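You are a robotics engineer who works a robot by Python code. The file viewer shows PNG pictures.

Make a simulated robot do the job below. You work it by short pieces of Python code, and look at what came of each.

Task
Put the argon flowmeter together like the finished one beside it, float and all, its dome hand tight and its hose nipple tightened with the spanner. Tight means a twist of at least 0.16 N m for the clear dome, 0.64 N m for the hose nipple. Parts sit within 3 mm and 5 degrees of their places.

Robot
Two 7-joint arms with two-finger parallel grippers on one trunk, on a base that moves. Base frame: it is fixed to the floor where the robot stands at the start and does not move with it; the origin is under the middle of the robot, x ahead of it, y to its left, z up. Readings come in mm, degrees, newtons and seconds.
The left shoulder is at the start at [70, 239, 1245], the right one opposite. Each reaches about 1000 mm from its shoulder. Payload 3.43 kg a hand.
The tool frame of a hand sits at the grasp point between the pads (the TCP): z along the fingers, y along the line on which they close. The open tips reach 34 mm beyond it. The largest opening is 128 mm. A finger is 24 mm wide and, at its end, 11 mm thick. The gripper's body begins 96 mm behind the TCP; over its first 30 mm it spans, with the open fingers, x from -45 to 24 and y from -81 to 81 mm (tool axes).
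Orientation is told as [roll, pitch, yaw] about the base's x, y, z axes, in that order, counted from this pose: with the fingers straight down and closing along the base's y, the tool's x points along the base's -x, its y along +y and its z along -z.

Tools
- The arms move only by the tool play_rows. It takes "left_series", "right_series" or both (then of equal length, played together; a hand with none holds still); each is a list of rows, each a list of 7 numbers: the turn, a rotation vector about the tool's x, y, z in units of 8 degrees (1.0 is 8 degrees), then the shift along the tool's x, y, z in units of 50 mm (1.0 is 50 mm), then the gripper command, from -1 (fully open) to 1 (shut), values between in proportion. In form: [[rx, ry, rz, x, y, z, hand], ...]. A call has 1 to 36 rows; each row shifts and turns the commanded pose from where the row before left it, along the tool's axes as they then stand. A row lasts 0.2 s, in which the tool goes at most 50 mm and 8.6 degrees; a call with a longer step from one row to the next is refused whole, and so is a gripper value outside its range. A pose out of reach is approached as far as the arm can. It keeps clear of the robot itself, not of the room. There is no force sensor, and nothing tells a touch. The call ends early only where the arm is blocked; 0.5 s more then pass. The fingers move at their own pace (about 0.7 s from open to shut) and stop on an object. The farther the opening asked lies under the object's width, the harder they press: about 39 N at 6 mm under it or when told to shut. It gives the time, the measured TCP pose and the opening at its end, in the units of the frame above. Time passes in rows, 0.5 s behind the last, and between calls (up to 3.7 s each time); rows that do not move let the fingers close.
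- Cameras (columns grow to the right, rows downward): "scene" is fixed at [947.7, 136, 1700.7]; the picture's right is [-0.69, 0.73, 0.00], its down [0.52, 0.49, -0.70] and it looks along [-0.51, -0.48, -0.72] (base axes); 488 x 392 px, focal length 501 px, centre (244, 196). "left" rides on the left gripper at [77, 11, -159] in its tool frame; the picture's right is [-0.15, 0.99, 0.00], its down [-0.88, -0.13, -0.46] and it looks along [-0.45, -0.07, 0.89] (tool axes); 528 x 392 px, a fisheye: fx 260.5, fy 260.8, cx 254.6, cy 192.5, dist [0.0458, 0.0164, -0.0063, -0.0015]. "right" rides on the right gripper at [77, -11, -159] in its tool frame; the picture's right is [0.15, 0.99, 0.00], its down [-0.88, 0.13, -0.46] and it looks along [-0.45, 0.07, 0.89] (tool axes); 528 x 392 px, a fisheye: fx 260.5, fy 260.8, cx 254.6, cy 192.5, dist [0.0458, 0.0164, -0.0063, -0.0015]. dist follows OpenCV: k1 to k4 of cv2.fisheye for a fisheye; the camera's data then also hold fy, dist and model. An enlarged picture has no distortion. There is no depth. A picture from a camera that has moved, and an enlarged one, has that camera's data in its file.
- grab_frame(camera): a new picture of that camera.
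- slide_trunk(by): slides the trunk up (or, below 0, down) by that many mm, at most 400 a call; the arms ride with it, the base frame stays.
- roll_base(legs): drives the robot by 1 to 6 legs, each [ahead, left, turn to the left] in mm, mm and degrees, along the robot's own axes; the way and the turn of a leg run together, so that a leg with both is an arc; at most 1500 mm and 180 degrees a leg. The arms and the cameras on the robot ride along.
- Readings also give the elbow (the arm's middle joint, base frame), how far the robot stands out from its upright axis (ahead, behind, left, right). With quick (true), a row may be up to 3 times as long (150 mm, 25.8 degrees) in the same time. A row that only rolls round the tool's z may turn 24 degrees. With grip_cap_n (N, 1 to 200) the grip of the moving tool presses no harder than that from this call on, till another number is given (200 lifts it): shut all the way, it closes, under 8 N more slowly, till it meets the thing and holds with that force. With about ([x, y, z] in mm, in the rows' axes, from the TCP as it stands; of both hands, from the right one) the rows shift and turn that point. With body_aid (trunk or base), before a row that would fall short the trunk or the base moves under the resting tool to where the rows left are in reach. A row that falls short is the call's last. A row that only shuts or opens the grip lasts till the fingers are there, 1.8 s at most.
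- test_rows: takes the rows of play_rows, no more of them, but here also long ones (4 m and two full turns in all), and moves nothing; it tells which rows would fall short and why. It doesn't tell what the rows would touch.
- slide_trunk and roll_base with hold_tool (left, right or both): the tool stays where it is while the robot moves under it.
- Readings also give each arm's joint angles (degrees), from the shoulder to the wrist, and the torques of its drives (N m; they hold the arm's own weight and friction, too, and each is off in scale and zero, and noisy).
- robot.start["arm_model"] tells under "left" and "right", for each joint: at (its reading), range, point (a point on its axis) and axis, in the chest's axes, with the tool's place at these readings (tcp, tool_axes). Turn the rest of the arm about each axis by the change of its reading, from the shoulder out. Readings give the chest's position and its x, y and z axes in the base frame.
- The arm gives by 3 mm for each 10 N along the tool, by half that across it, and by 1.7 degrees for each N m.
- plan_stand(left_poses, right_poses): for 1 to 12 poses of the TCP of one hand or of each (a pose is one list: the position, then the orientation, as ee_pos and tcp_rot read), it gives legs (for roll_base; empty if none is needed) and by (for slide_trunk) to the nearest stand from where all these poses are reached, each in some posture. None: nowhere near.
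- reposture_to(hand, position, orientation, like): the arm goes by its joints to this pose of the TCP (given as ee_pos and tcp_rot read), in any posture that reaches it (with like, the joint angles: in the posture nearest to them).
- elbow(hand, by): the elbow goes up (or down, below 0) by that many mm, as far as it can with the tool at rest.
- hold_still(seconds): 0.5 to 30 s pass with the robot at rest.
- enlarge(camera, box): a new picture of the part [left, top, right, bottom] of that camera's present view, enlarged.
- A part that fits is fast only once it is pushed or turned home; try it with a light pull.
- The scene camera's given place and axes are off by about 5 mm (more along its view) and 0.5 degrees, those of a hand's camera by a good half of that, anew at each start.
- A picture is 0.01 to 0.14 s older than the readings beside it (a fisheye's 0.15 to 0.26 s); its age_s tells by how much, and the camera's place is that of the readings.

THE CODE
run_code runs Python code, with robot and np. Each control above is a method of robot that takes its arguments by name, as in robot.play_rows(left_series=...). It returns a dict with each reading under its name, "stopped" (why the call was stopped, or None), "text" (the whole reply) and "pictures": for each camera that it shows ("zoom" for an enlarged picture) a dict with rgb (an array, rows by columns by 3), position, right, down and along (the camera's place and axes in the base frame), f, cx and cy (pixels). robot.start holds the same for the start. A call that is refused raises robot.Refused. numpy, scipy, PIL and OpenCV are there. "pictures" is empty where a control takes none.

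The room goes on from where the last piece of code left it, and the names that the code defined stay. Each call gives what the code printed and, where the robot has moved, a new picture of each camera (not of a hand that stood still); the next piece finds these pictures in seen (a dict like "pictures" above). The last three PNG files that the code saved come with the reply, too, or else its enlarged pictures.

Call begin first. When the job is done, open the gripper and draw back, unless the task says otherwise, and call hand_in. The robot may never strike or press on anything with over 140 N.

Request:
begin()

```text
The code runs in /workdir/runs/start0.
time_s: 0.0
left_ee_pos: [522.6, 22.9, 1283.7]
left_tcp_rot: [0.1, 0.0, 0.1]
left_grip_width: 128.0
left_joint angles: [110.7, 17.2, -74.3, 95.3, -67.2, 108.6, -95.3]
left_joint torques: [20.58, 0.83, 4.61, -2.2, -0.03, -0.11, 0.19]
left_elbow: [457.8, 336.3, 1399.7]
right_ee_pos: [410.0, -423.3, 1276.4]
right_tcp_rot: [0.1, 0.1, 0.0]
right_grip_width: 127.8
right_joint angles: [-4.5, 121.9, 26.2, 116.1, -52.7, 92.3, -144.3]
right_joint torques: [10.97, 16.21, 7.77, -4.87, 0.09, -0.03, 0.08]
right_elbow: [117.7, -592.5, 1477.3]
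trunk travel left (down, up): [-725.0, 215.0]
robot x, y, heading: [0.6, -1.1, -0.0]
stands out: [572.0, 299.0, 407.0, 686.0]
chest position: [4.2, -2.0, 1244.6]
chest axes: [[1.0, 0.0, -0.0033], [0.0, 1.0, 0.0015], [0.0033, -0.0015, 1.0]]
at 0 s; pictures: scene, right, left
```

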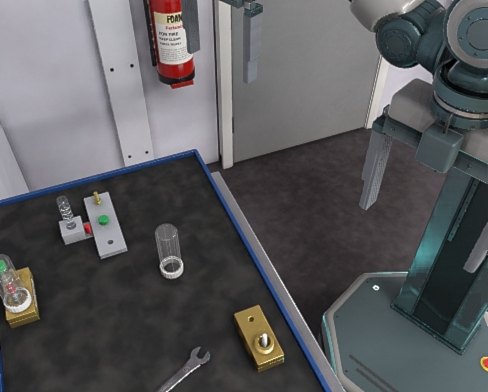

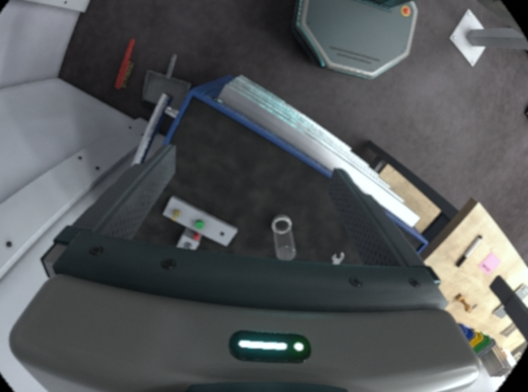

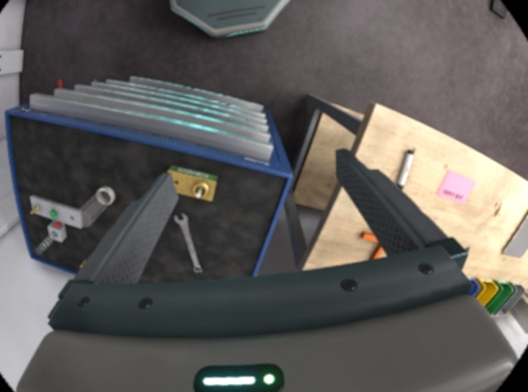

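```python
import json
print(robot.start.keys())
for k,v in robot.start['pictures'].items():
    print(k,{a:b for a,b in v.items() if a!='rgb'})
print(robot.start['arm_model'])
r=robot.enlarge(camera='scene',box=[0,170,200,330])
print(r['text'])
r=robot.enlarge(camera='scene',box=[130,210,330,392])
r=robot.enlarge(camera='scene',box=[0,240,100,330])
```

```text
dict_keys(['stopped', 'text', 'time_s', 'left_ee_pos', 'left_tcp_rot', 'left_grip_width', 'left_joint angles', 'left_joint torques', 'left_elbow', 'right_ee_pos', 'right_tcp_rot', 'right_grip_width', 'right_joint angles', 'right_joint torques', 'right_elbow', 'trunk travel left (down, up)', 'robot x, y, heading', 'stands out', 'chest position', 'chest axes', 'pictures', 'arm_model'])
scene {'position': array([ 947.7,  136. , 1700.7]), 'right': array([-0.6871,  0.7266,  0.    ]), 'down': array([ 0.5219,  0.4935, -0.6957]), 'along': array([-0.5055, -0.478 , -0.7183]), 'f': 500.7, 'cx': 244.0, 'cy': 196.0, 'age_s': 0.103}
right {'position': array([ 335. , -434.8, 1434.4]), 'right': array([-1.456e-01,  9.893e-01, -8.000e-04]), 'down': array([0.8808, 0.13  , 0.4552]), 'along': array([ 0.4504,  0.0656, -0.8904]), 'f': 260.5, 'cx': 254.6, 'cy': 192.5, 'fy': 260.8, 'dist': array([ 0.0458,  0.0164, -0.0063, -0.0015]), 'model': 'fisheye', 'age_s': 0.196}
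left {'position': array([ 446.5,   33.9, 1442.1]), 'right': array([0.1459, 0.9893, 0.0018]), 'down': array([ 0.8815, -0.1308,  0.4538]), 'along': array([ 0.4492, -0.0647, -0.8911]), 'f': 260.5, 'cx': 254.6, 'cy': 192.5, 'fy': 260.8, 'dist': array([ 0.0458,  0.0164, -0.0063, -0.0015]), 'model': 'fisheye', 'age_s': 0.201}
{'left': {'at': [110.71, 17.2, -74.33, 95.33, -67.22, 108.64, -95.26], 'range': [[-66.0, 170.0], [-23.0, 147.0], [-147.0, 147.0], [2.0, 144.0], [-164.0, 164.0], [-115.0, 115.0], [-172.0, 172.0]], 'point': [[65.9, 165.1, 0.3], [65.9, 241.3, 0.2], [180.6, 279.3, 44.0], [453.8, 338.2, 157.6], [492.6, 243.4, 204.4], [512.3, 27.6, 278.1], [512.6, 27.5, 223.1]], 'axis': [[0.0, -1.0, 0.0015], [-0.3566, 0.0014, 0.9342], [-0.8925, -0.2962, -0.3403], [0.418, -0.2593, -0.8707], [-0.086, 0.9428, -0.3221], [0.9957, 0.0928, 0.0057], [-0.0059, 0.0021, 1.0]], 'slides': [False, False, False, False, False, False, False], 'tcp': [513.7, 27.1, 42.1], 'tool_axes': [[-1.0, -0.0012, -0.0059], [-0.0012, 1.0, -0.0021], [0.0059, -0.0021, -1.0]]}, 'right': {'at': [-4.47, 121.92, 26.2, 116.06, -52.69, 92.28, -144.34], 'range': [[-66.0, 170.0], [-23.0, 147.0], [-147.0, 147.0], [2.0, 144.0], [-164.0, 164.0], [-115.0, 115.0], [-172.0, 172.0]], 'point': [[65.9, -161.5, 0.8], [65.9, -237.6, 0.9], [71.0, -346.6, 68.8], [112.9, -593.3, 237.3], [214.7, -552.0, 261.9], [400.5, -418.7, 271.7], [400.8, -418.8, 216.7]], 'axis': [[0.0, -1.0, 0.0015], [-0.9972, 0.0001, 0.0746], [0.0395, -0.848, 0.5285], [-0.3834, 0.4756, 0.7917], [0.8116, 0.5826, 0.0431], [-0.583, 0.8125, -0.0048], [0.0055, -0.002, -1.0]], 'slides': [False, False, False, False, False, False, False], 'tcp': [401.8, -419.1, 35.7], 'tool_axes': [[-1.0, 0.0, -0.0055], [0.0, 1.0, -0.002], [0.0055, -0.002, -1.0]]}}
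2.44 times; it has an f, cx and cy of its own
at 0 s; pictures: 002_zoom.png, 003_zoom.png, 004_zoom.png
```

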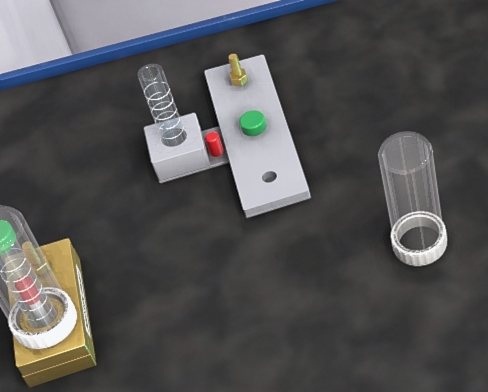

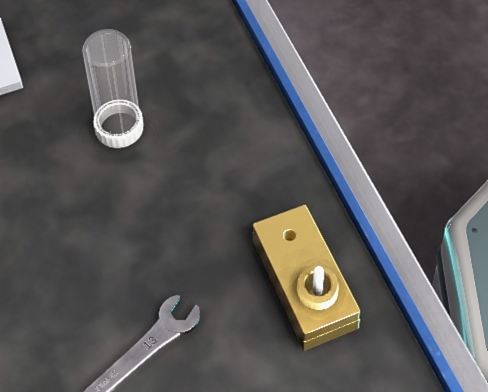

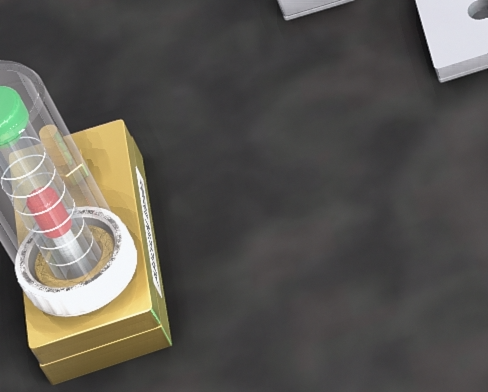

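```python
import cv2, numpy as np
from PIL import Image
from scipy.spatial.transform import Rotation as Rot
np.set_printoptions(precision=2,suppress=True)
def ray(p,u,v):
    fy=p.get('fy',p['f'])
    x=(u-p['cx'])/p['f']; y=(v-p['cy'])/fy
    if p.get('model')=='fisheye':
        rd=np.hypot(x,y); k=p['dist']; th=rd
        for i in range(20):
            th=rd/(1+k[0]*th**2+k[1]*th**4+k[2]*th**6+k[3]*th**8)
        s=np.sin(th)/rd if rd>1e-9 else 1
        d=np.array([x*s,y*s,np.cos(th)])
    else:
        d=np.array([x,y,1.]); d/=np.linalg.norm(d)
    w=d[0]*np.array(p['right'])+d[1]*np.array(p['down'])+d[2]*np.array(p['along'])
    return np.array(p['position'],float),w/np.linalg.norm(w)
def proj(p,X):
    d=np.array(X,float)-p['position']
    x,y,z=d@p['right'],d@p['down'],d@p['along']
    fy=p.get('fy',p['f'])
    if p.get('model')=='fisheye':
        r=np.hypot(x,y); th=np.arctan2(r,z); k=p['dist']
        rd=th*(1+k[0]*th**2+k[1]*th**4+k[2]*th**6+k[3]*th**8)
        return np.array([p['cx']+p['f']*rd*x/r,p['cy']+fy*rd*y/r])
    return np.array([p['cx']+p['f']*x/z,p['cy']+fy*y/z])
def onz(p,u,v,z):
    o,d=ray(p,u,v); return o+d*(z-o[2])/d[2]
def tri(*obs):
    A=np.zeros((3,3));b=np.zeros(3);rs=[]
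    for p,u,v in obs:
        o,d=ray(p,u,v); M=np.eye(3)-np.outer(d,d); A+=M;b+=M@o;rs.append((o,M))
    X=np.linalg.solve(A,b)
    return X,[round(float(np.linalg.norm(M@(X-o))),2) for o,M in rs]
S0=robot.start['pictures']
print('green',tri((S0['scene'],103,220),(S0['right'],199,225),(S0['left'],53,214)))
print('hole',tri((S0['scene'],110,242),(S0['right'],222,235),(S0['left'],73,216)))
print('dome base',tri((S0['scene'],171,267),(S0['right'],282,224),(S0['left'],106,196)))
print('body hole',tri((S0['scene'],251,320),(S0['left'],178,182)))
print('corner',tri((S0['scene'],196,151),(S0['right'],190,92),(S0['left'],7,111)))
print('spanner',tri((S0['scene'],200,355),(S0['right'],338,258),(S0['left'],181,219)))
r=robot.enlarge(camera='left',box=[20,150,260,330])
r=robot.enlarge(camera='right',box=[130,150,370,330])
```

```text
green (array([ 666.06, -509.55,  973.51]), [6.49, 2.16, 7.69])
hole (array([ 687.25, -457.98,  965.34]), [4.17, 1.48, 5.07])
dome base (array([ 645.02, -331.73,  962.78]), [3.96, 4.06, 5.81])
body hole (array([ 634.25, -146.49,  977.94]), [1.87, 1.87])
corner (array([ 390.65, -544.25,  958.2 ]), [7.7, 0.96, 7.48])
spanner (array([ 727.09, -169.72,  961.72]), [2.54, 2.8, 4.38])
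at 0 s; pictures: 005_zoom.png, 006_zoom.png
```

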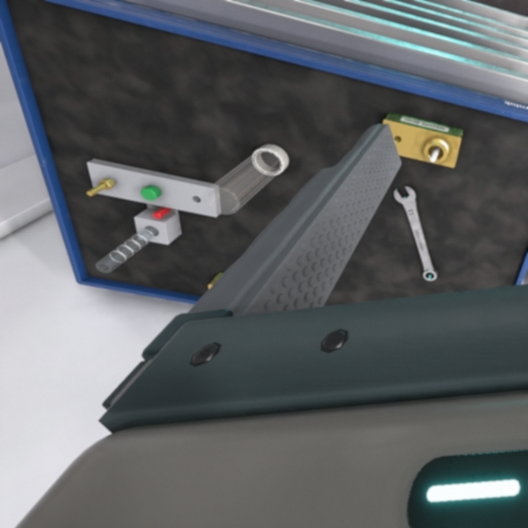

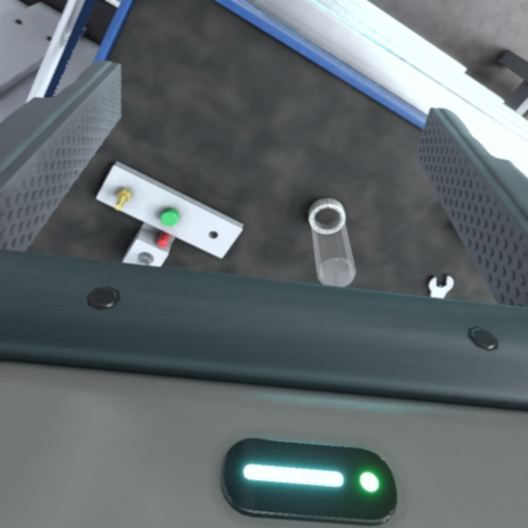

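```python
for n,(c,u,v) in dict(cornerR=('scene',196,151),edge=('scene',328,391),cornerL=('left',292,174),cR=('left',7,111),backL=('left',255,275),backR=('left',27,258),fin=('scene',20,300),
   tube=('scene',72,224),nip=('scene',98,200),sp1=('left',181,219),sp2=('left',198,270),bench=('left',373,103),bench2=('left',303,268),bench3=('left',310,95)).items():
    print(n,onz(S0[c],u,v,958))
for n,(c,u,v) in dict(b1=('scene',322,320),b2=('scene',335,296),b3=('scene',355,274),b4=('scene',345,391),b5=('left',215,37),b6=('left',262,28),b7=('left',170,12),b8=('right',330,66),b9=('right',375,76)).items():
    print(n,onz(S0[c],u,v,250))
```

```text
cornerR [ 396.67 -534.48  958.  ]
edge [634.24  12.94 958.  ]
cornerL [660.07  79.9  958.  ]
cR [ 387.24 -555.48  958.  ]
backL [926.19 -34.96 958.  ]
backR [ 819.17 -774.7   958.  ]
fin [ 870.48 -467.04  958.  ]
tube [ 712.02 -550.59  958.  ]
nip [ 638.89 -567.78  958.  ]
sp1 [ 732.52 -175.55  958.  ]
sp2 [ 890.36 -177.98  958.  ]
bench [532.57 252.95 958.  ]
bench2 [922.04  89.3  958.  ]
bench3 [507.11 128.52 958.  ]
b1 [ 160.47 -259.16  250.  ]
b2 [  57.32 -282.64  250.  ]
b3 [ -64.01 -285.24  250.  ]
b4 [301.21 -68.19 250.  ]
b5 [ 281.68 -111.67  250.  ]
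b6 [275.85  92.97 250.  ]
b7 [ 126.52 -287.27  250.  ]
b8 [ 265.84 -109.51  250.  ]
b9 [258.74 112.65 250.  ]
at 0 s; pictures: none, as the robot has not moved
```

```python
for n,(c,u,v) in dict(d1=('scene',232,163),d2=('scene',365,127),d3=('right',60,78),d4=('right',100,125),d5=('right',82,0)).items():
    print(n,onz(S0[c],u,v,0))
print('ext',tri((S0['scene'],178,84),(S0['right'],124,75)))
R0=np.diag([-1.,1,-1])
def rpy2R(a): return Rot.from_euler('xyz',a,degrees=True).as_matrix()@R0
def R2rpy(R): return Rot.from_matrix(R@R0).as_euler('xyz',degrees=True)
ST=dict(robot.start)
GR={'left':-1.,'right':-1.}
def upd(r):
    for k,v in r.items():
        if k not in('pictures',): ST[k]=v
    if r.get('stopped'): print('STOPPED:',r['stopped'])
    return r
def pose(h): return np.array(ST[h+'_ee_pos'],float),rpy2R(ST[h+'_tcp_rot'])
def show(h=None):
    for a in ([h] if h else ['left','right']):
        print(a,ST[a+'_ee_pos'],ST[a+'_tcp_rot'],'w',ST[a+'_grip_width'],'q',ST[a+'_joint angles'],'tq',ST[a+'_joint torques'])
def g_of(w): return float(np.clip(1-2*w/128.,-1,1))
def mkrows(p,R,way,g,step=40,astep=7.5):
    rows=[]
    for w in way:
        p1,R1=np.array(w[0],float),w[1]
        rv=Rot.from_matrix(R.T@R1).as_rotvec()
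        n=int(max(1,np.ceil(np.linalg.norm(p1-p)/step),np.ceil(np.degrees(np.linalg.norm(rv))/astep)))
        dp=(p1-p)/n
        for i in range(n):
            rows.append(list(np.degrees(rv)/n/8)+list(R.T@dp/50)+[g])
            R=R@Rot.from_rotvec(rv/n).as_matrix()
        p=p1
    return [[float(x) for x in r] for r in rows]
def move(h,p1=None,R1=None,step=40,astep=7.5,test=False,way=None,**kw):
    p,R=pose(h)
    if way is None:
        if p1 is None: p1=p
        if R1 is None: R1=R
        R1=np.array(R1,float)
        if R1.shape==(3,): R1=rpy2R(R1)
        way=[(p1,R1)]
    rows=mkrows(p,R,way,GR[h],step,astep)
    if test:
        r=robot.test_rows(**{h+'_series':rows[:36]}); print(r['text']); return r
    for i in range(0,len(rows),36):
        r=upd(robot.play_rows(**{h+'_series':rows[i:i+36]},**kw))
        if r.get('stopped'): break
    return r
def grip(h,w,**kw):
    GR[h]=g_of(w)
    r=upd(robot.play_rows(**{h+'_series':[[0,0,0,0,0,0,GR[h]]]},**kw)); print(h,'width',r[h+'_grip_width']); return r
```

```text
d1 [ -376.12 -1199.22    -0.  ]
d2 [-1083.72  -876.11     0.  ]
d3 [  455.29 -1624.95     0.  ]
d4 [  740.65 -1331.37     0.  ]
d5 [   -6.29 -1473.86     0.  ]
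ext (array([ 360.63, -616.82, 1079.65]), [1.86, 1.86])
at 0 s; pictures: none, as the robot has not moved
```

```python
r=upd(robot.roll_base(legs=[[0,0,-23.2],[150,0,0]]))
print(r['text'])
```

```text
time_s: 3.5
left_ee_pos: [625.1, -244.1, 1284.8]
left_tcp_rot: [0.1, 0.0, -23.4]
left_grip_width: 128.0
left_joint angles: [110.7, 17.2, -74.3, 95.3, -67.2, 108.7, -95.3]
left_joint torques: [19.92, 0.52, 4.43, -1.62, -0.16, -0.14, 0.17]
left_elbow: [693.0, 67.8, 1399.1]
right_ee_pos: [345.3, -610.5, 1275.7]
right_tcp_rot: [0.0, 0.0, -23.4]
right_grip_width: 127.8
right_joint angles: [-4.5, 121.9, 26.2, 116.1, -52.6, 92.3, -144.3]
right_joint torques: [10.1, 16.86, 7.94, -5.35, -0.04, -0.11, 0.0]
right_elbow: [7.2, -654.1, 1480.3]
trunk travel left (down, up): [-725.0, 215.0]
robot x, y, heading: [131.6, -58.8, -23.7]
stands out: [571.0, 299.0, 407.0, 686.0]
chest position: [139.9, -62.4, 1244.1]
chest axes: [[0.9177, -0.3972, -0.0026], [0.3972, 0.9177, 0.0015], [0.0018, -0.0024, 1.0]]
at 4 s; pictures: scene, right, left
```

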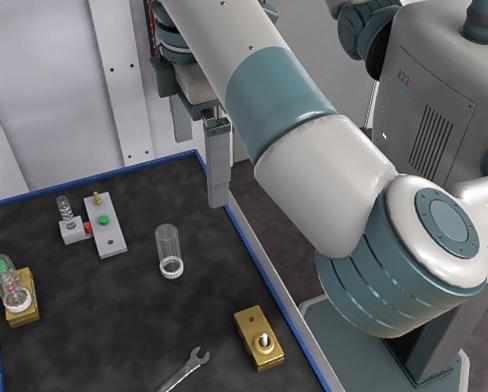

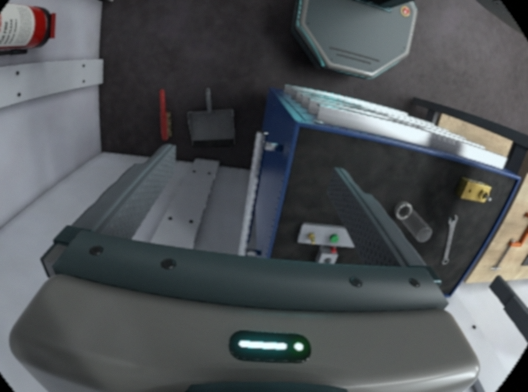

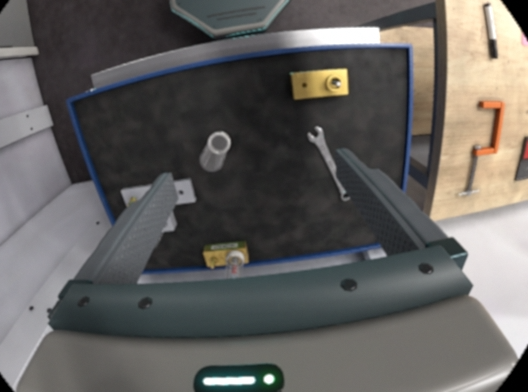

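```python
H=-23.4
RC=Rot.from_euler('z',H,degrees=True).as_matrix()
def W(n,t,z): return RC@np.array([n,t,z],float)
def C(X): return RC.T@np.array(X,float)
def O(roll=0,pitch=0,yaw=0): return RC@rpy2R([roll,pitch,yaw])
def cshow():
    for h in ['left','right']:
        p,R=pose(h); print(h,C(p),R2rpy(RC.T@R),'w',ST[h+'_grip_width'],'q',ST[h+'_joint angles'],'el',C(ST[h+'_elbow']))
move('left',W(640,125,1130),O(),test=True)
move('right',W(850,-110,1150),O(0,-40,0),test=True)
```

```text
every row is in reach
right hand would fall short: row 12 (row 12: joint 1, 2 at its end (1 is at the shoulder); short by 35.0 mm and 3.0 degrees; another posture of the arm reaches the last pose; with body_aid the robot looks for a place from which the rows are in reach)
at 4 s; pictures: scene
```

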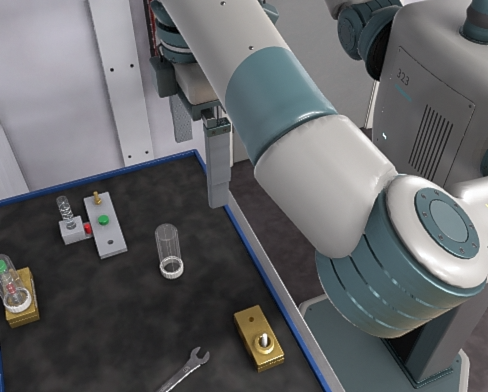

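```python
AM=robot.start['arm_model']
from scipy.optimize import least_squares
def fk(h,q,full=False):
    m=AM[h]; Rr=np.eye(3); t=np.zeros(3); pts=[]
    for i in range(7):
        a=np.array(m['axis'][i]);a=a/np.linalg.norm(a); p=np.array(m['point'][i])
        pts.append(Rr@p+t)
        Ri=Rot.from_rotvec(a*np.radians(q[i]-m['at'][i])).as_matrix()
        t=Rr@(p-Ri@p)+t; Rr=Rr@Ri
    P=Rr@np.array(m['tcp'])+t; Rt=Rr@np.array(m['tool_axes']).T
    Rc=np.array(ST['chest axes']).T; pc=np.array(ST['chest position'])
    if full: return Rc@P+pc,Rc@Rt,[Rc@x+pc for x in pts]
    return Rc@P+pc,Rc@Rt
for h in ['left','right']:
    P,R=fk(h,ST[h+'_joint angles']); print(P,R2rpy(R),ST[h+'_ee_pos'])
def ik(h,P,R,q0,wm=1.0):
    rg=np.array(AM[h]['range']); mid=rg.mean(1); half=(rg[:,1]-rg[:,0])/2
    def f(q):
        p,r=fk(h,q)
        return np.r_[p-P,np.degrees(Rot.from_matrix(R.T@r).as_rotvec())*3,wm*((q-mid)/half)**3]
    s=least_squares(f,np.clip(q0,rg[:,0]+1,rg[:,1]-1),bounds=(rg[:,0],rg[:,1]),max_nfev=60)
    return s.x,np.linalg.norm(s.fun[:6])
def iks(h,P,R,n=14):
    rg=np.array(AM[h]['range']); out=[]; rng=np.random.default_rng(0)
    for i in range(n):
        q,e=ik(h,P,R,rng.uniform(rg[:,0],rg[:,1]))
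        if e<1 and not any(np.abs(q-o).max()<15 for o in out): out.append(q)
    for q in out: print(np.round(q),'elbow',C(fk(h,q,True)[2][3]).round())
    return out
print('R tube'); _=iks('right',W(870,-225,1030),O())
print('R body'); _=iks('right',W(640,125,1030),O())
print('L body'); _=iks('left',W(640,125,1030),O())
print('L tube'); _=iks('left',W(870,-225,1030),O())
```

```text
[ 622.22 -241.5  1285.06] [ -0.02  -0.16 -23.37] [625.1, -244.1, 1284.8]
[ 341.97 -606.21 1277.75] [  0.04  -0.05 -23.41] [345.3, -610.5, 1275.7]
R tube
[ 116.  -23.  141.   74. -128.  -63.  -30.] elbow [ 591.  -91. 1401.]
[  97.   31.  -99.   74.  -83.   86. -137.] elbow [ 602. -430. 1284.]
[ 86.  31. -79.  74.  84. -98.  43.] elbow [ 604. -430. 1225.]
[ 96.  31. -98.  74.  96. -87.  43.] elbow [ 602. -431. 1282.]
R body
[ 109.   -2. -108.   98.  107.  -70.   93.] elbow [ 627. -196. 1373.]
[ 102.    0. -100.   98.  -79.   78.  -85.] elbow [ 639. -208. 1328.]
[ 95.   1. -92.  98.  94. -87.  97.] elbow [ 647. -213. 1279.]
L body
[ 101.   34. -101.  122.  -84.   82.  -94.] elbow [ 584.  455. 1312.]
[ 102.   34. -101.  122.   96.  -81.   86.] elbow [ 584.  455. 1314.]
L tube
at 4 s; pictures: none, as the robot has not moved
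```

```python
move('left',W(620,150,1150),O())
def rep(h,P,R,like=None):
    kw={} if like is None else {'like':[float(x) for x in like]}
    return upd(robot.reposture_to(hand=h,position=[float(x) for x in P],orientation=[float(x) for x in R2rpy(R)],**kw))
r=rep('right',W(720,-300,1280),O(),[100,40,-100,100,-83,86,-130])
cshow()
```

```text
left [ 620.13  151.77 1148.7 ] [0.1 0.1 0.1] w 128.0 q [106.1, 38.8, -85.0, 123.3, -71.3, 95.5, -94.0] el [ 559.58  480.78 1347.4 ]
right [ 719.52 -301.   1279.6 ] [ 0.1 -0.1  0.2] w 127.8 q [120.9, 46.8, -92.7, 95.1, -66.8, 107.2, -128.8] el [ 493.35 -529.96 1405.  ]
at 13 s; pictures: scene, right, left
```

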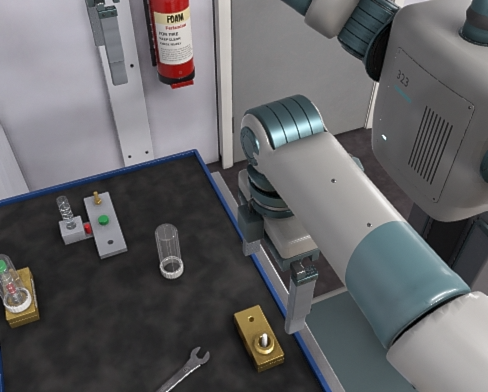

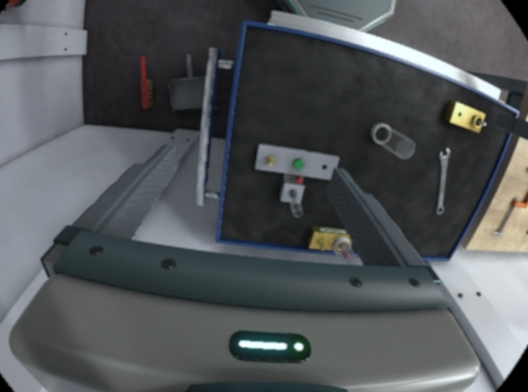

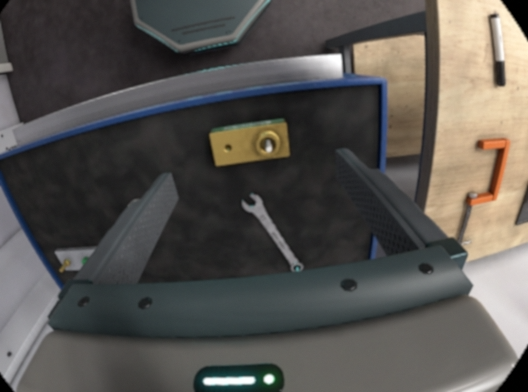

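```python
PICS={}
def zoom(cam,X,half=40,name=None):
    p=robot.grab_frame(camera=cam)['pictures'][cam]
    u,v=proj(p,X)
    Wd,Ht=p['rgb'].shape[1],p['rgb'].shape[0]
    u=np.clip(u,half,Wd-half); v=np.clip(v,half,Ht-half)
    r=robot.enlarge(camera=cam,box=[int(u-half),int(v-half),int(u+half),int(v+half)])
    z=r['pictures']['zoom']
    if name: PICS[name]=z
    return z
def save(z,fn,s=1.5):
    im=Image.fromarray(z['rgb'].astype(np.uint8)); im.resize((int(im.width*s),int(im.height*s)),Image.LANCZOS).save(fn)
move('right',W(900,-110,1150),O(0,-40,0))
cshow()
z=zoom('right',W(984,-90,1020),70,'fin1')
z=zoom('left',W(640,130,980),50,'body1')
print({a:b for a,b in z.items() if a!='rgb'},z['rgb'].shape)
```

```text
left [ 618.84  151.97 1149.1 ] [-0.   0.1  0.1] w 128.0 q [105.9, 38.9, -85.1, 123.5, -71.6, 95.4, -93.9] el [ 560.74  479.86 1344.8 ]
right [ 902.37 -108.66 1148.8 ] [ -0.1 -39.9   0.2] w 127.8 q [106.3, 28.3, -99.9, 99.7, -115.2, 73.7, -103.1] el [ 595.82 -410.97 1351.7 ]
{'position': array([ 563.2,  -66. , 1308. ]), 'right': array([ 0.53,  0.85, -0.  ]), 'down': array([ 0.76, -0.47,  0.45]), 'along': array([ 0.39, -0.24, -0.89]), 'f': 1301.6, 'cx': 342.2, 'cy': 505.0, 'age_s': 0.212} (528, 528, 3)
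at 16 s; pictures: scene, right, 017_zoom.png, 019_zoom.png
```

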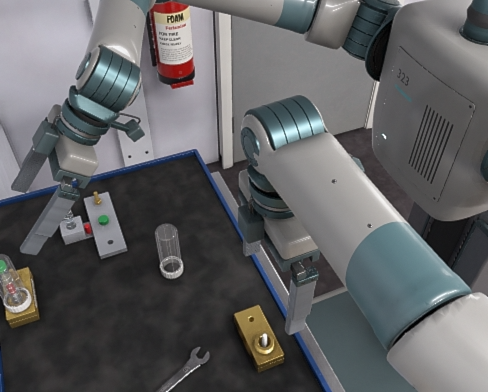

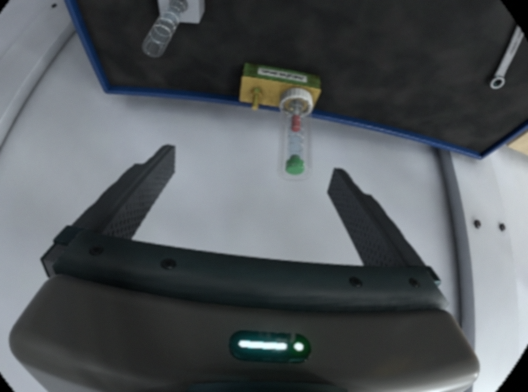

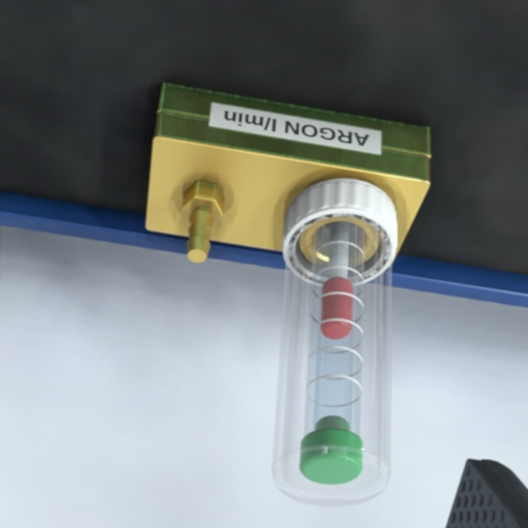

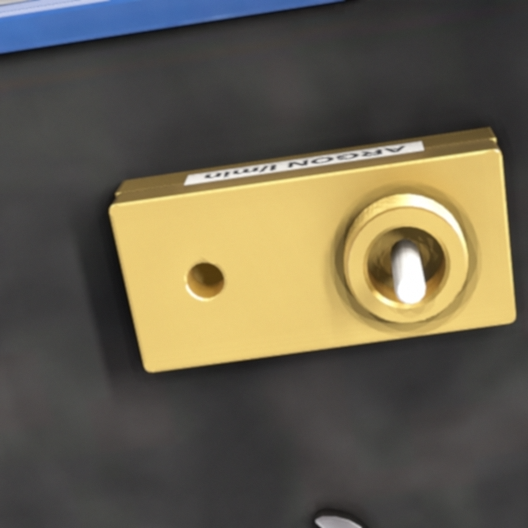

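```python
z=zoom('right',W(984,-80,1060),35,'fin1b'); save(z,'a.png')
move('right',W(790,-235,1090),O(0,-35,0))
cshow()
z=zoom('right',W(850,-235,990),60,'tray1'); save(z,'b.png')
z=zoom('right',W(830,-250,970),40,'tray1b'); save(z,'c.png')
```

```text
left [ 618.84  151.97 1149.6 ] [0.1 0.1 0.1] w 128.0 q [106.1, 38.8, -85.0, 123.2, -71.3, 95.5, -94.1] el [ 557.92  479.84 1346.3 ]
right [ 788.04 -234.74 1090.4 ] [ -0.2 -35.2  -0.1] w 127.8 q [105.8, 49.2, -103.3, 123.1, -117.0, 74.7, -100.8] el [ 513.62 -541.56 1318.3 ]
at 17 s; pictures: scene, right, a.png, b.png, c.png
```

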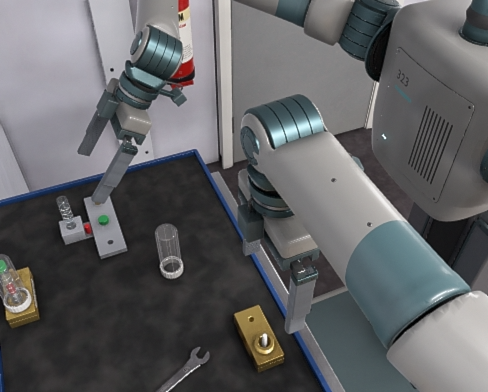

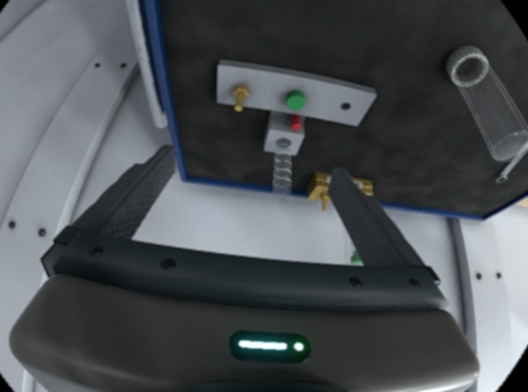

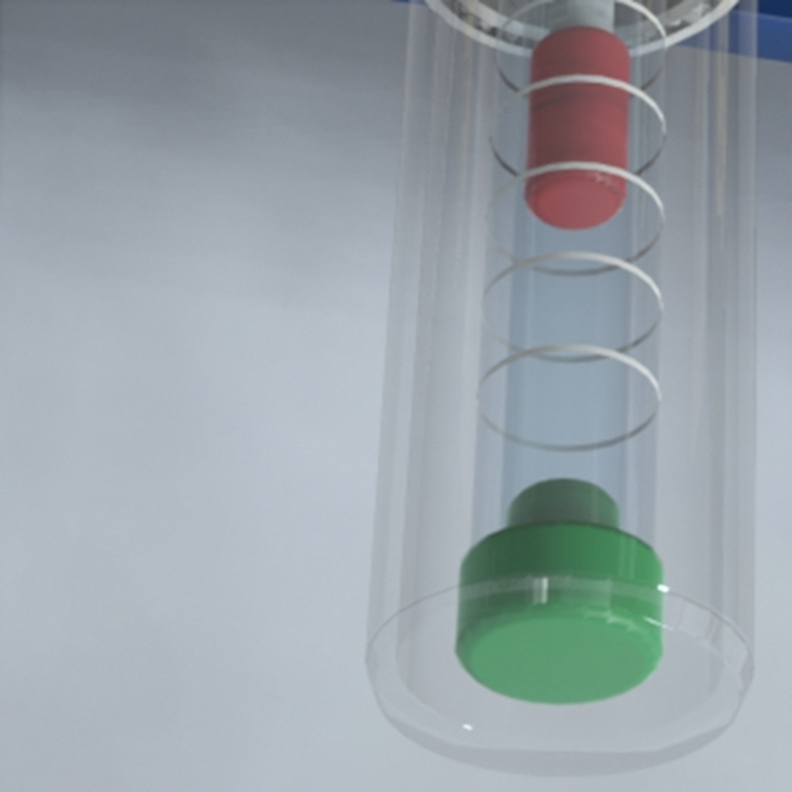

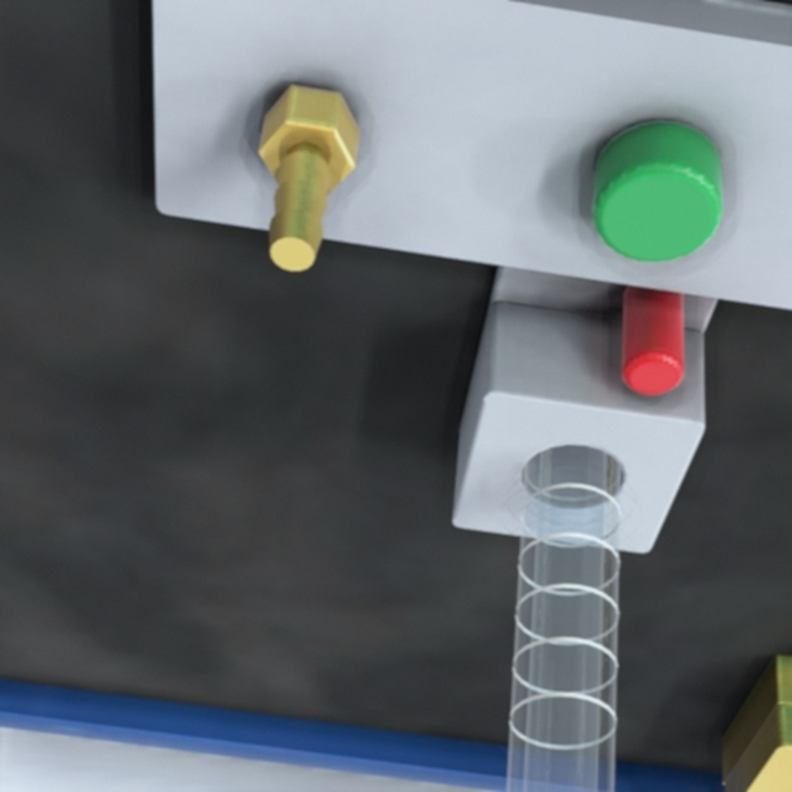

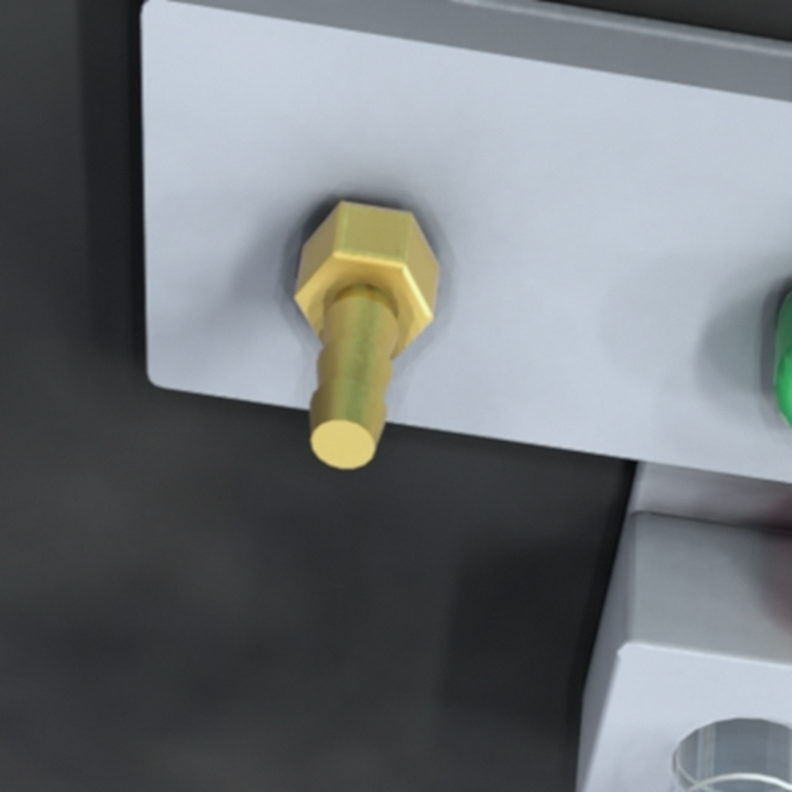

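```python
p=seen['right']
z=PICS['tray1']
VR=[]
def rec(h,targets,half=50):
    d={'full':robot.grab_frame(camera=h)['pictures'][h],'pose':pose(h),'z':[]}
    for X in targets:
        u,v=proj(d['full'],X)
        u=np.clip(u,half,528-half); v=np.clip(v,half,392-half)
        d['z'].append(robot.enlarge(camera=h,box=[int(u-half),int(v-half),int(u+half),int(v+half)])['pictures']['zoom'])
    return d
TG=[W(812,-262,985),W(830,-200,975),W(812,-150,965)]
VR.append(rec('right',TG))
for P,Rr in [(W(800,-215,1110),O(0,0,0)),(W(805,-215,1110),O(0,0,-50)),(W(815,-215,1110),O(0,0,-100))]:
    move('right',P,Rr); robot.hold_still(seconds=0.5); cshow(); VR.append(rec('right',TG))
def sheet(ims,fn,cols=3,s=1.0):
    ims=[i['rgb'] if isinstance(i,dict) else i for i in ims]
    h=max(i.shape[0] for i in ims); w=max(i.shape[1] for i in ims)
    rows=(len(ims)+cols-1)//cols
    out=np.zeros((rows*h,cols*w,3),np.uint8)
    for k,i in enumerate(ims): out[k//cols*h:k//cols*h+i.shape[0],k%cols*w:k%cols*w+i.shape[1]]=i
    im=Image.fromarray(out)
    if s!=1: im=im.resize((int(im.width*s),int(im.height*s)),Image.LANCZOS)
    im.save(fn)
sheet([z for v in VR for z in v['z']],'a.png',3,0.6)
```

```text
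left [ 618.4  152.  1149.7] [0.1 0.1 0.1] w 128.0 q [105.8, 38.9, -85.2, 123.6, -71.7, 95.3, -93.8] el [ 560.88  484.83 1346.9 ]
right [ 801.27 -215.72 1110.5 ] [ 0.2  0.4 -0.2] w 127.8 q [106.6, 36.5, -100.5, 91.3, -76.6, 89.1, -126.4] el [ 570.82 -467.01 1347.7 ]
left [ 618.49  152.04 1149.7 ] [0.1 0.1 0.1] w 128.0 q [106.0, 38.8, -85.1, 123.4, -71.4, 95.5, -93.9] el [ 555.9   479.73 1347.1 ]
right [ 804.18 -215.88 1109.7 ] [  0.1  -0.3 -49.8] w 127.8 q [109.3, 35.7, -104.5, 90.9, -75.0, 86.8, -77.3] el [ 569.75 -462.79 1359.9 ]
left [ 618.58  152.07 1149.7 ] [0.1 0.1 0.1] w 128.0 q [106.2, 38.8, -85.0, 123.3, -71.2, 95.5, -94.0] el [ 555.9   479.73 1347.1 ]
right [ 815.79 -214.77 1109.4 ] [ -0.2  -0.1 -99.8] w 127.8 q [112.1, 33.8, -109.7, 87.8, -71.5, 84.0, -30.3] el [ 570.15 -452.37 1374.6 ]
at 25 s; pictures: scene, right, a.png
```

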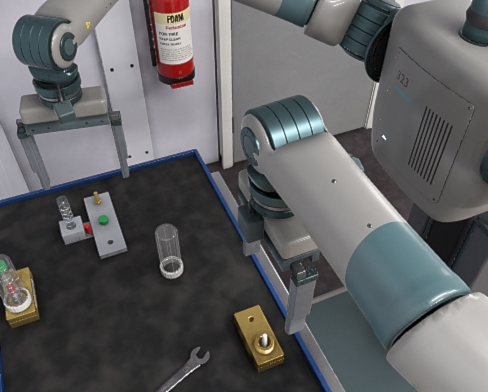

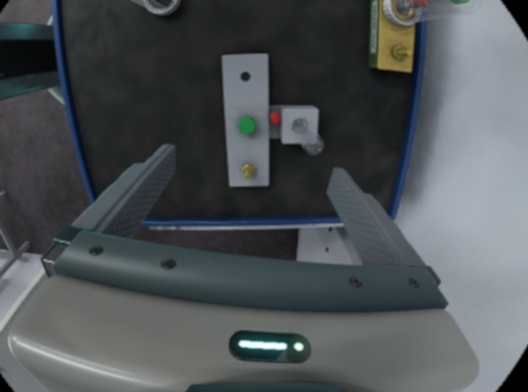

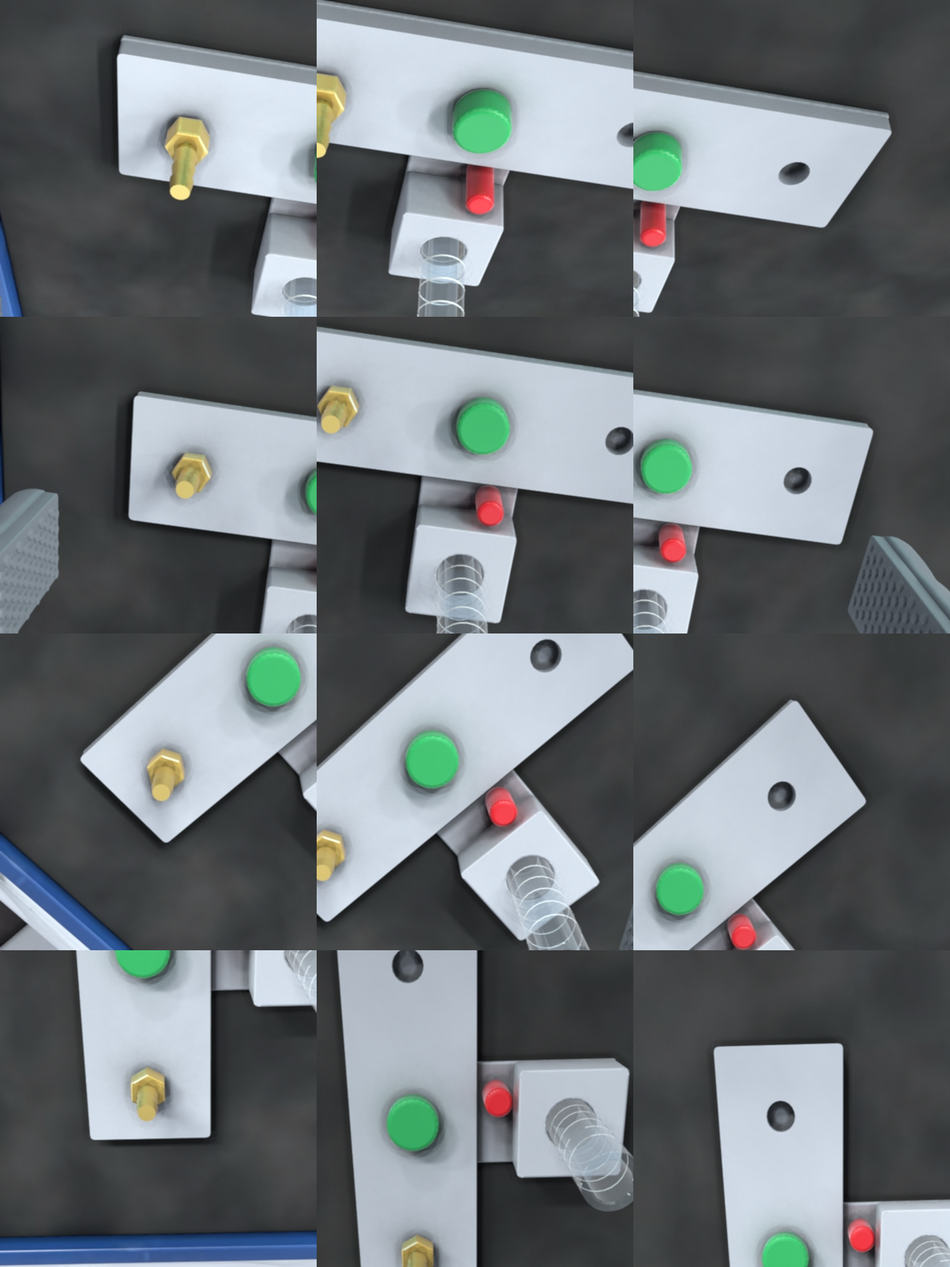

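```python
def settle(s=0.5): return upd(robot.hold_still(seconds=s))
for P,Rr in [(W(830,-215,1110),O(0,0,-150)),(W(830,-215,1110),O(0,0,-200)),(W(830,-215,1110),O(0,0,-260))]:
    move('right',P,Rr); settle(); cshow(); VR.append(rec('right',TG))
move('right',W(830,-215,1130),O(0,0,-150))
for P,Rr in [(W(820,-230,1100),O(0,-30,-90)),(W(780,-210,1090),O(0,-20,0))]:
    move('right',P,Rr); settle(); cshow(); VR.append(rec('right',TG))
sheet([z for v in VR[4:] for z in v['z']],'a.png',3,0.6)
```

```text
left [ 618.63  152.21 1149.7 ] [-0.   0.1  0.1] w 128.0 q [106.0, 38.8, -85.1, 123.4, -71.4, 95.4, -93.9] el [ 555.9   479.73 1347.1 ]
right [ 827.48 -214.84 1111.  ] [   0.1    0.4 -150.3] w 127.8 q [114.2, 31.9, -114.4, 85.3, -68.9, 80.9, 17.7] el [ 570.07 -443.36 1388.  ]
left [ 618.54  152.17 1149.7 ] [-0.   0.1  0.1] w 128.0 q [106.0, 38.8, -85.1, 123.4, -71.4, 95.5, -93.9] el [ 555.9   479.73 1347.1 ]
right [ 830.64 -215.1  1109.3 ] [ -0.1   0.  160.1] w 127.8 q [117.1, 30.1, -120.0, 84.1, -64.9, 77.9, 65.1] el [ 569.22 -429.57 1405.6 ]
left [ 618.63  152.21 1149.7 ] [-0.   0.1  0.1] w 128.0 q [106.1, 38.8, -85.0, 123.4, -71.3, 95.5, -94.0] el [ 555.9   479.73 1347.1 ]
right [ 830.39 -216.52 1112.1 ] [  0.4  -0.2 100.2] w 127.8 q [120.4, 28.3, -126.2, 83.8, -60.2, 74.5, 122.7] el [ 563.45 -418.77 1427.4 ]
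left [ 618.5  151.5 1148.5] [-0.   0.1  0.1] w 128.0 q [106.2, 38.8, -85.0, 123.3, -71.2, 95.6, -94.0] el [ 558.01  482.39 1345.7 ]
right [ 821.19 -229.   1100.3 ] [  0.2 -29.9 -90.3] w 127.8 q [113.0, 20.7, -118.2, 84.8, -82.7, 98.6, -33.3] el [ 605.91 -364.55 1386.4 ]
left [ 619.06  150.21 1149.3 ] [0.1 0.1 0.1] w 128.0 q [105.9, 38.8, -85.1, 123.4, -71.6, 95.4, -94.0] el [ 559.36  483.3  1344.5 ]
right [ 779.91 -210.91 1090.  ] [  0.1 -19.9  -0.1] w 127.8 q [113.8, 42.1, -111.3, 113.6, -95.2, 71.6, -108.0] el [ 532.87 -501.19 1370.8 ]
at 43 s; pictures: scene, right, a.png
```

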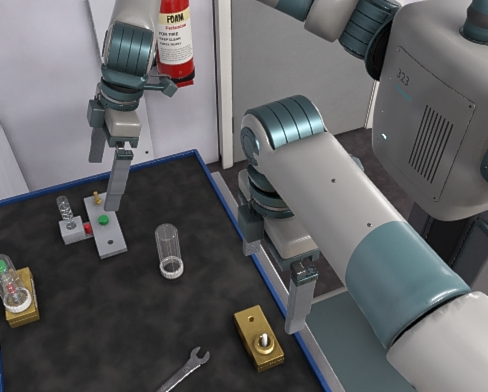

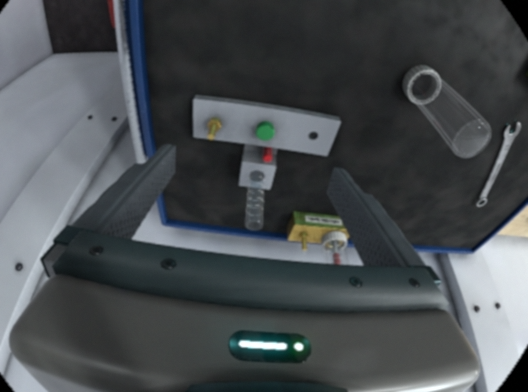

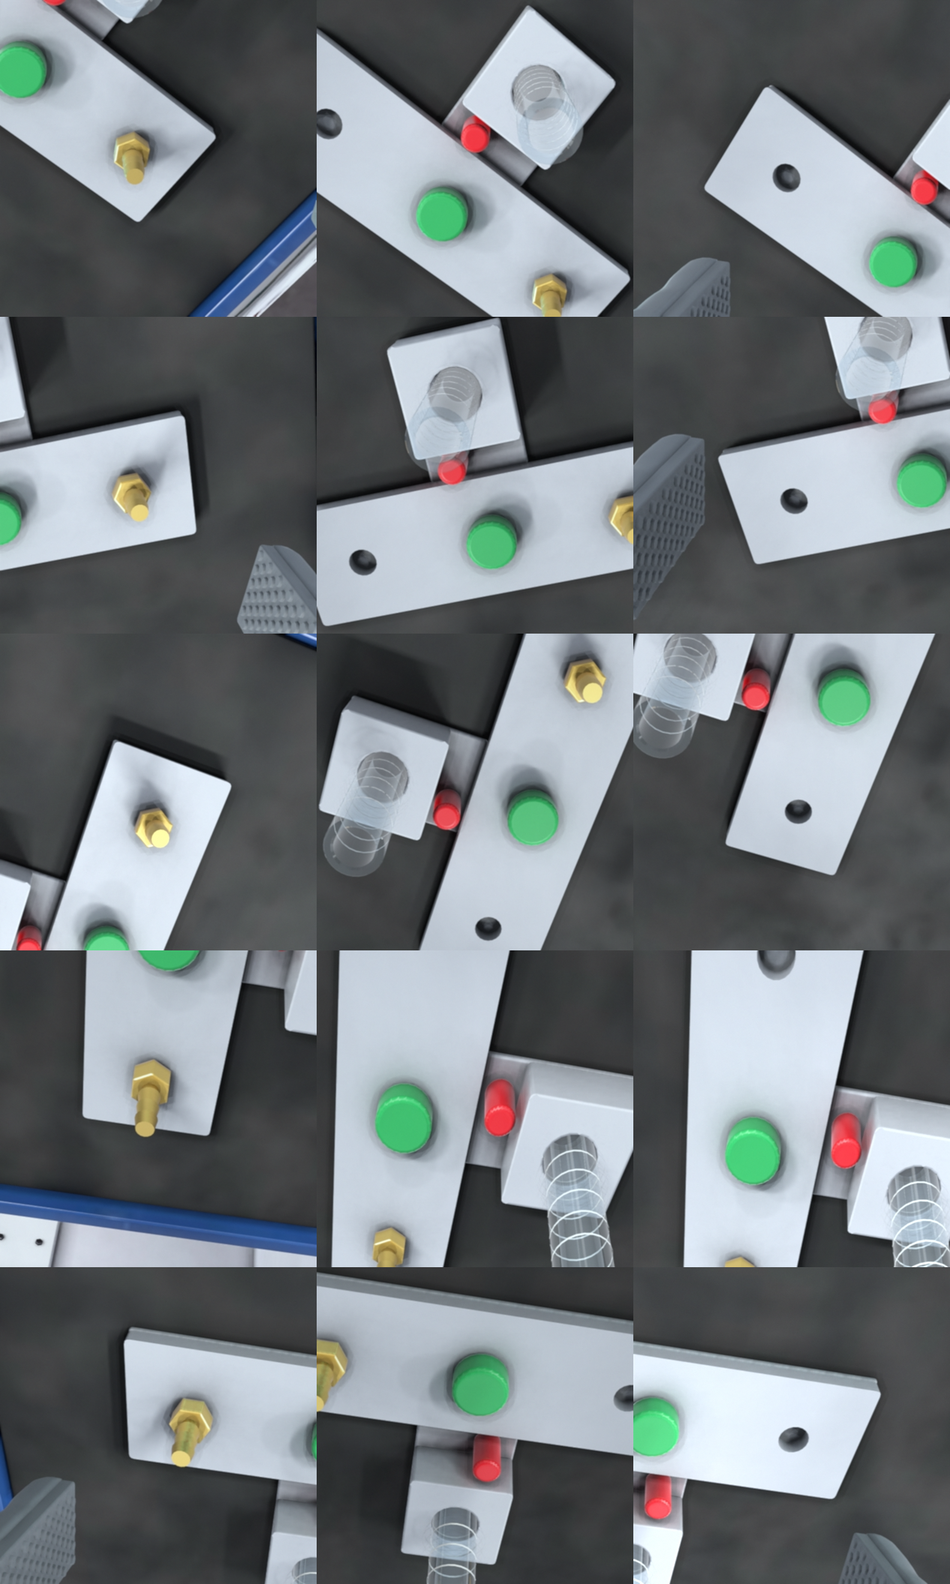

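```python
from scipy import ndimage as ndi
def blob(mask,near,minA=200):
    mask=ndi.binary_fill_holes(ndi.binary_opening(mask,iterations=1))
    lab,n=ndi.label(mask); best=None
    for i in range(1,n+1):
        ys,xs=np.nonzero(lab==i)
        if len(xs)<minA: continue
        c=np.array([xs.mean(),ys.mean()]); d=np.linalg.norm(c-near)
        if best is None or d<best[0]: best=(d,c,len(xs),lab==i)
    return best
def green(z):
    a=z['rgb'].astype(float); return (a[...,1]-np.maximum(a[...,0],a[...,2]))>25
def red(z):
    a=z['rgb'].astype(float); return (a[...,0]-np.maximum(a[...,1],a[...,2]))>45
def dark(z,t=150):
    return z['rgb'].astype(float).mean(2)<t
nipman=[(180,191),(184,490),(162,792),(147,1112),(135,176),(139,512),(160,838),(145,1128),(181,1458)]
OBS=[]
for k,v in enumerate(VR):
    b=blob(green(v['z'][1]),np.array([264,264])); OBS.append((v['z'][1],'green',b[1]))
    z=v['z'][2]; b=blob(dark(z,140),proj(z,W(812,-152,965)),600); OBS.append((z,'hole',b[1])); 
    if k not in (0,5,8):
        b=blob(red(v['z'][1]),np.array([264,264])); OBS.append((v['z'][1],'red',b[1]))
    u,w=nipman[k]; kk=k if k<4 else k-4
    OBS.append((v['z'][0],'nip',np.array([u/0.6,w/0.6-kk*528])))
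def corr(p,d):
    B=np.array([p['right'],p['down'],p['along']],float).T
    U,_,Vt=np.linalg.svd(B); B=U@Vt
    q=dict(p); q['position']=np.array(p['position'])+B@d[:3]
    B2=B@Rot.from_rotvec(np.radians(d[3:6])).as_matrix()
    q['right'],q['down'],q['along']=B2.T
    return q
def bundle(OBS,prior=(3,0.35),verbose=True):
    names=sorted(set(o[1] for o in OBS))
    X0=[tri(*[(o[0],*o[2]) for o in OBS if o[1]==n])[0] for n in names]
    def f(x):
        r=[]
        for z,n,uv in OBS:
            X=x[6+3*names.index(n):9+3*names.index(n)]
            q=corr(z,x[:6]); r+=list((proj(q,X)-uv)/q['f']*((X-q['position'])@q['along'])/0.5)
        return np.r_[r,x[:3]/prior[0],x[3:6]/prior[1]]
    s=least_squares(f,np.r_[np.zeros(6),np.ravel(X0)])
    cov=np.linalg.inv(s.jac.T@s.jac)
    print('delta',s.x[:6],'sd',np.sqrt(np.diag(cov))[:6])
    res=s.fun[:-6].reshape(-1,2)*0.5
    print('rms mm',np.sqrt((res**2).mean()))
    if verbose:
        for o,r in zip(OBS,res): print(o[1],r,end='; ')
        print()
    P={n:s.x[6+3*i:9+3*i] for i,n in enumerate(names)}
    for n in P: print(n,C(P[n]))
    return s.x[:6],P
dR,PT=bundle(OBS)
```

```text
delta [ 0.2  -1.7   1.9  -0.05 -0.01  0.34] sd [0.96 1.47 1.07 0.25 0.17 0.22]
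rms mm 0.5316196787620453
green [-0.31  1.27]; hole [-0.84  1.22]; nip [-0.28  0.82]; green [-0.56 -0.38]; hole [-0.63  0.06]; red [-0.41 -0.04]; nip [-0.54 -0.21]; green [ 0.67 -0.24]; hole [0.64 0.34]; red [ 0.8  -0.15]; nip [0.63 0.14]; green [-0.26 -0.19]; hole [-0.25  0.31]; red [-0.14 -0.47]; nip [-0.04  0.11]; green [0.35 0.43]; hole [0.67 1.01]; red [0.09 0.42]; nip [0.24 0.54]; green [-0.41 -0.46]; hole [-0.1   0.15]; nip [-0.37 -0.  ]; green [-0.08 -0.21]; hole [-0.03  0.26]; red [ 0.2  -0.25]; nip [-0.2   0.18]; green [-0.25  0.16]; hole [-0.07 -1.53]; red [0.09 0.2 ]; nip [ 0.08 -0.2 ]; green [ 0.61 -1.18]; hole [ 0.38 -1.01]; nip [ 0.32 -1.15]; 
green [ 807.28 -200.11  974.2 ]
hole [ 807.84 -145.94  968.05]
nip [ 807.43 -254.89  997.18]
red [ 840.06 -191.99  973.33]
at 43 s; pictures: none, as the robot has not moved
```

```python
move('right',W(760,-260,1150),O())
VL=[]
TGL=[W(645,135,985),W(745,130,958),W(880,185,958)]
for P,Rr in [(W(650,135,1070),O(0,0,0)),(W(660,135,1070),O(0,0,-50)),(W(680,140,1070),O(0,0,-100)),(W(690,140,1080),O(0,0,-160)),(W(680,160,1080),O(0,-35,-90)),(W(680,135,1080),O(0,0,55))]:
    move('left',P,Rr); settle(); cshow(); VL.append(rec('left',TGL,60))
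sheet([v['z'][0] for v in VL],'a.png',3,1)
sheet([v['z'][1] for v in VL],'b.png',3,0.7)
```

```text
left [ 652.25  134.94 1067.8 ] [0.1 0.1 0.1] w 128.0 q [98.6, 36.2, -90.0, 120.5, -81.6, 90.9, -95.6] el [ 579.55  466.1  1294.1 ]
right [ 758.96 -259.96 1148.6 ] [-0.1 -0.1 -0. ] w 127.8 q [118.3, 42.5, -109.7, 98.5, -70.0, 87.2, -127.9] el [ 523.25 -506.66 1391.  ]
left [ 658.43  134.78 1071.5 ] [ -0.1  -0.2 -49.9] w 128.0 q [96.0, 36.3, -86.9, 119.3, -82.7, 93.1, -146.5] el [ 583.65  469.73 1285.6 ]
right [ 759.   -260.05 1148.6 ] [-0.1 -0.1 -0. ] w 127.8 q [118.1, 42.5, -109.8, 98.8, -70.2, 86.9, -127.8] el [ 523.13 -505.62 1395.  ]
left [ 668.78  137.3  1071.5 ] [ -0.1  -0.3 -74.3] w 128.0 q [89.1, 35.4, -77.5, 117.4, -85.3, 100.5, -172.0] el [ 587.86  461.52 1240.7 ]
right [ 759.   -260.05 1148.6 ] [-0.1 -0.1 -0. ] w 127.8 q [118.4, 42.5, -109.7, 98.6, -70.0, 87.2, -127.9] el [ 522.61 -505.42 1390.5 ]
left [ 669.14  137.45 1070.8 ] [  0.   -0.2 -74.6] w 128.0 q [79.8, 33.2, -66.6, 117.6, -89.7, 109.4, -171.9] el [ 588.9   448.03 1196.8 ]
right [ 759.1  -260.01 1148.6 ] [-0.1 -0.1 -0. ] w 127.8 q [117.8, 42.6, -109.9, 99.0, -70.5, 86.5, -127.7] el [ 523.96 -505.27 1397.9 ]
left [ 669.05  137.41 1070.8 ] [  0.   -0.2 -74.6] w 128.0 q [79.8, 33.2, -66.6, 117.6, -89.7, 109.4, -171.9] el [ 588.9   448.03 1196.8 ]
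right [ 759.   -260.05 1148.6 ] [-0.1 -0.1 -0. ] w 127.8 q [117.8, 42.6, -109.9, 99.0, -70.5, 86.5, -127.7] el [ 523.96 -505.27 1397.9 ]
left [ 680.22  134.51 1081.2 ] [-0.1  0.1 55. ] w 128.0 q [91.1, 35.0, -80.2, 115.4, -84.9, 98.8, -44.2] el [ 585.99  458.54 1265.3 ]
right [ 759.   -260.05 1148.6 ] [-0.1 -0.1 -0. ] w 127.8 q [117.9, 42.6, -110.2, 99.0, -70.4, 86.4, -127.7] el [ 520.76 -506.43 1395.7 ]
at 57 s; pictures: scene, right, left, a.png, b.png
```

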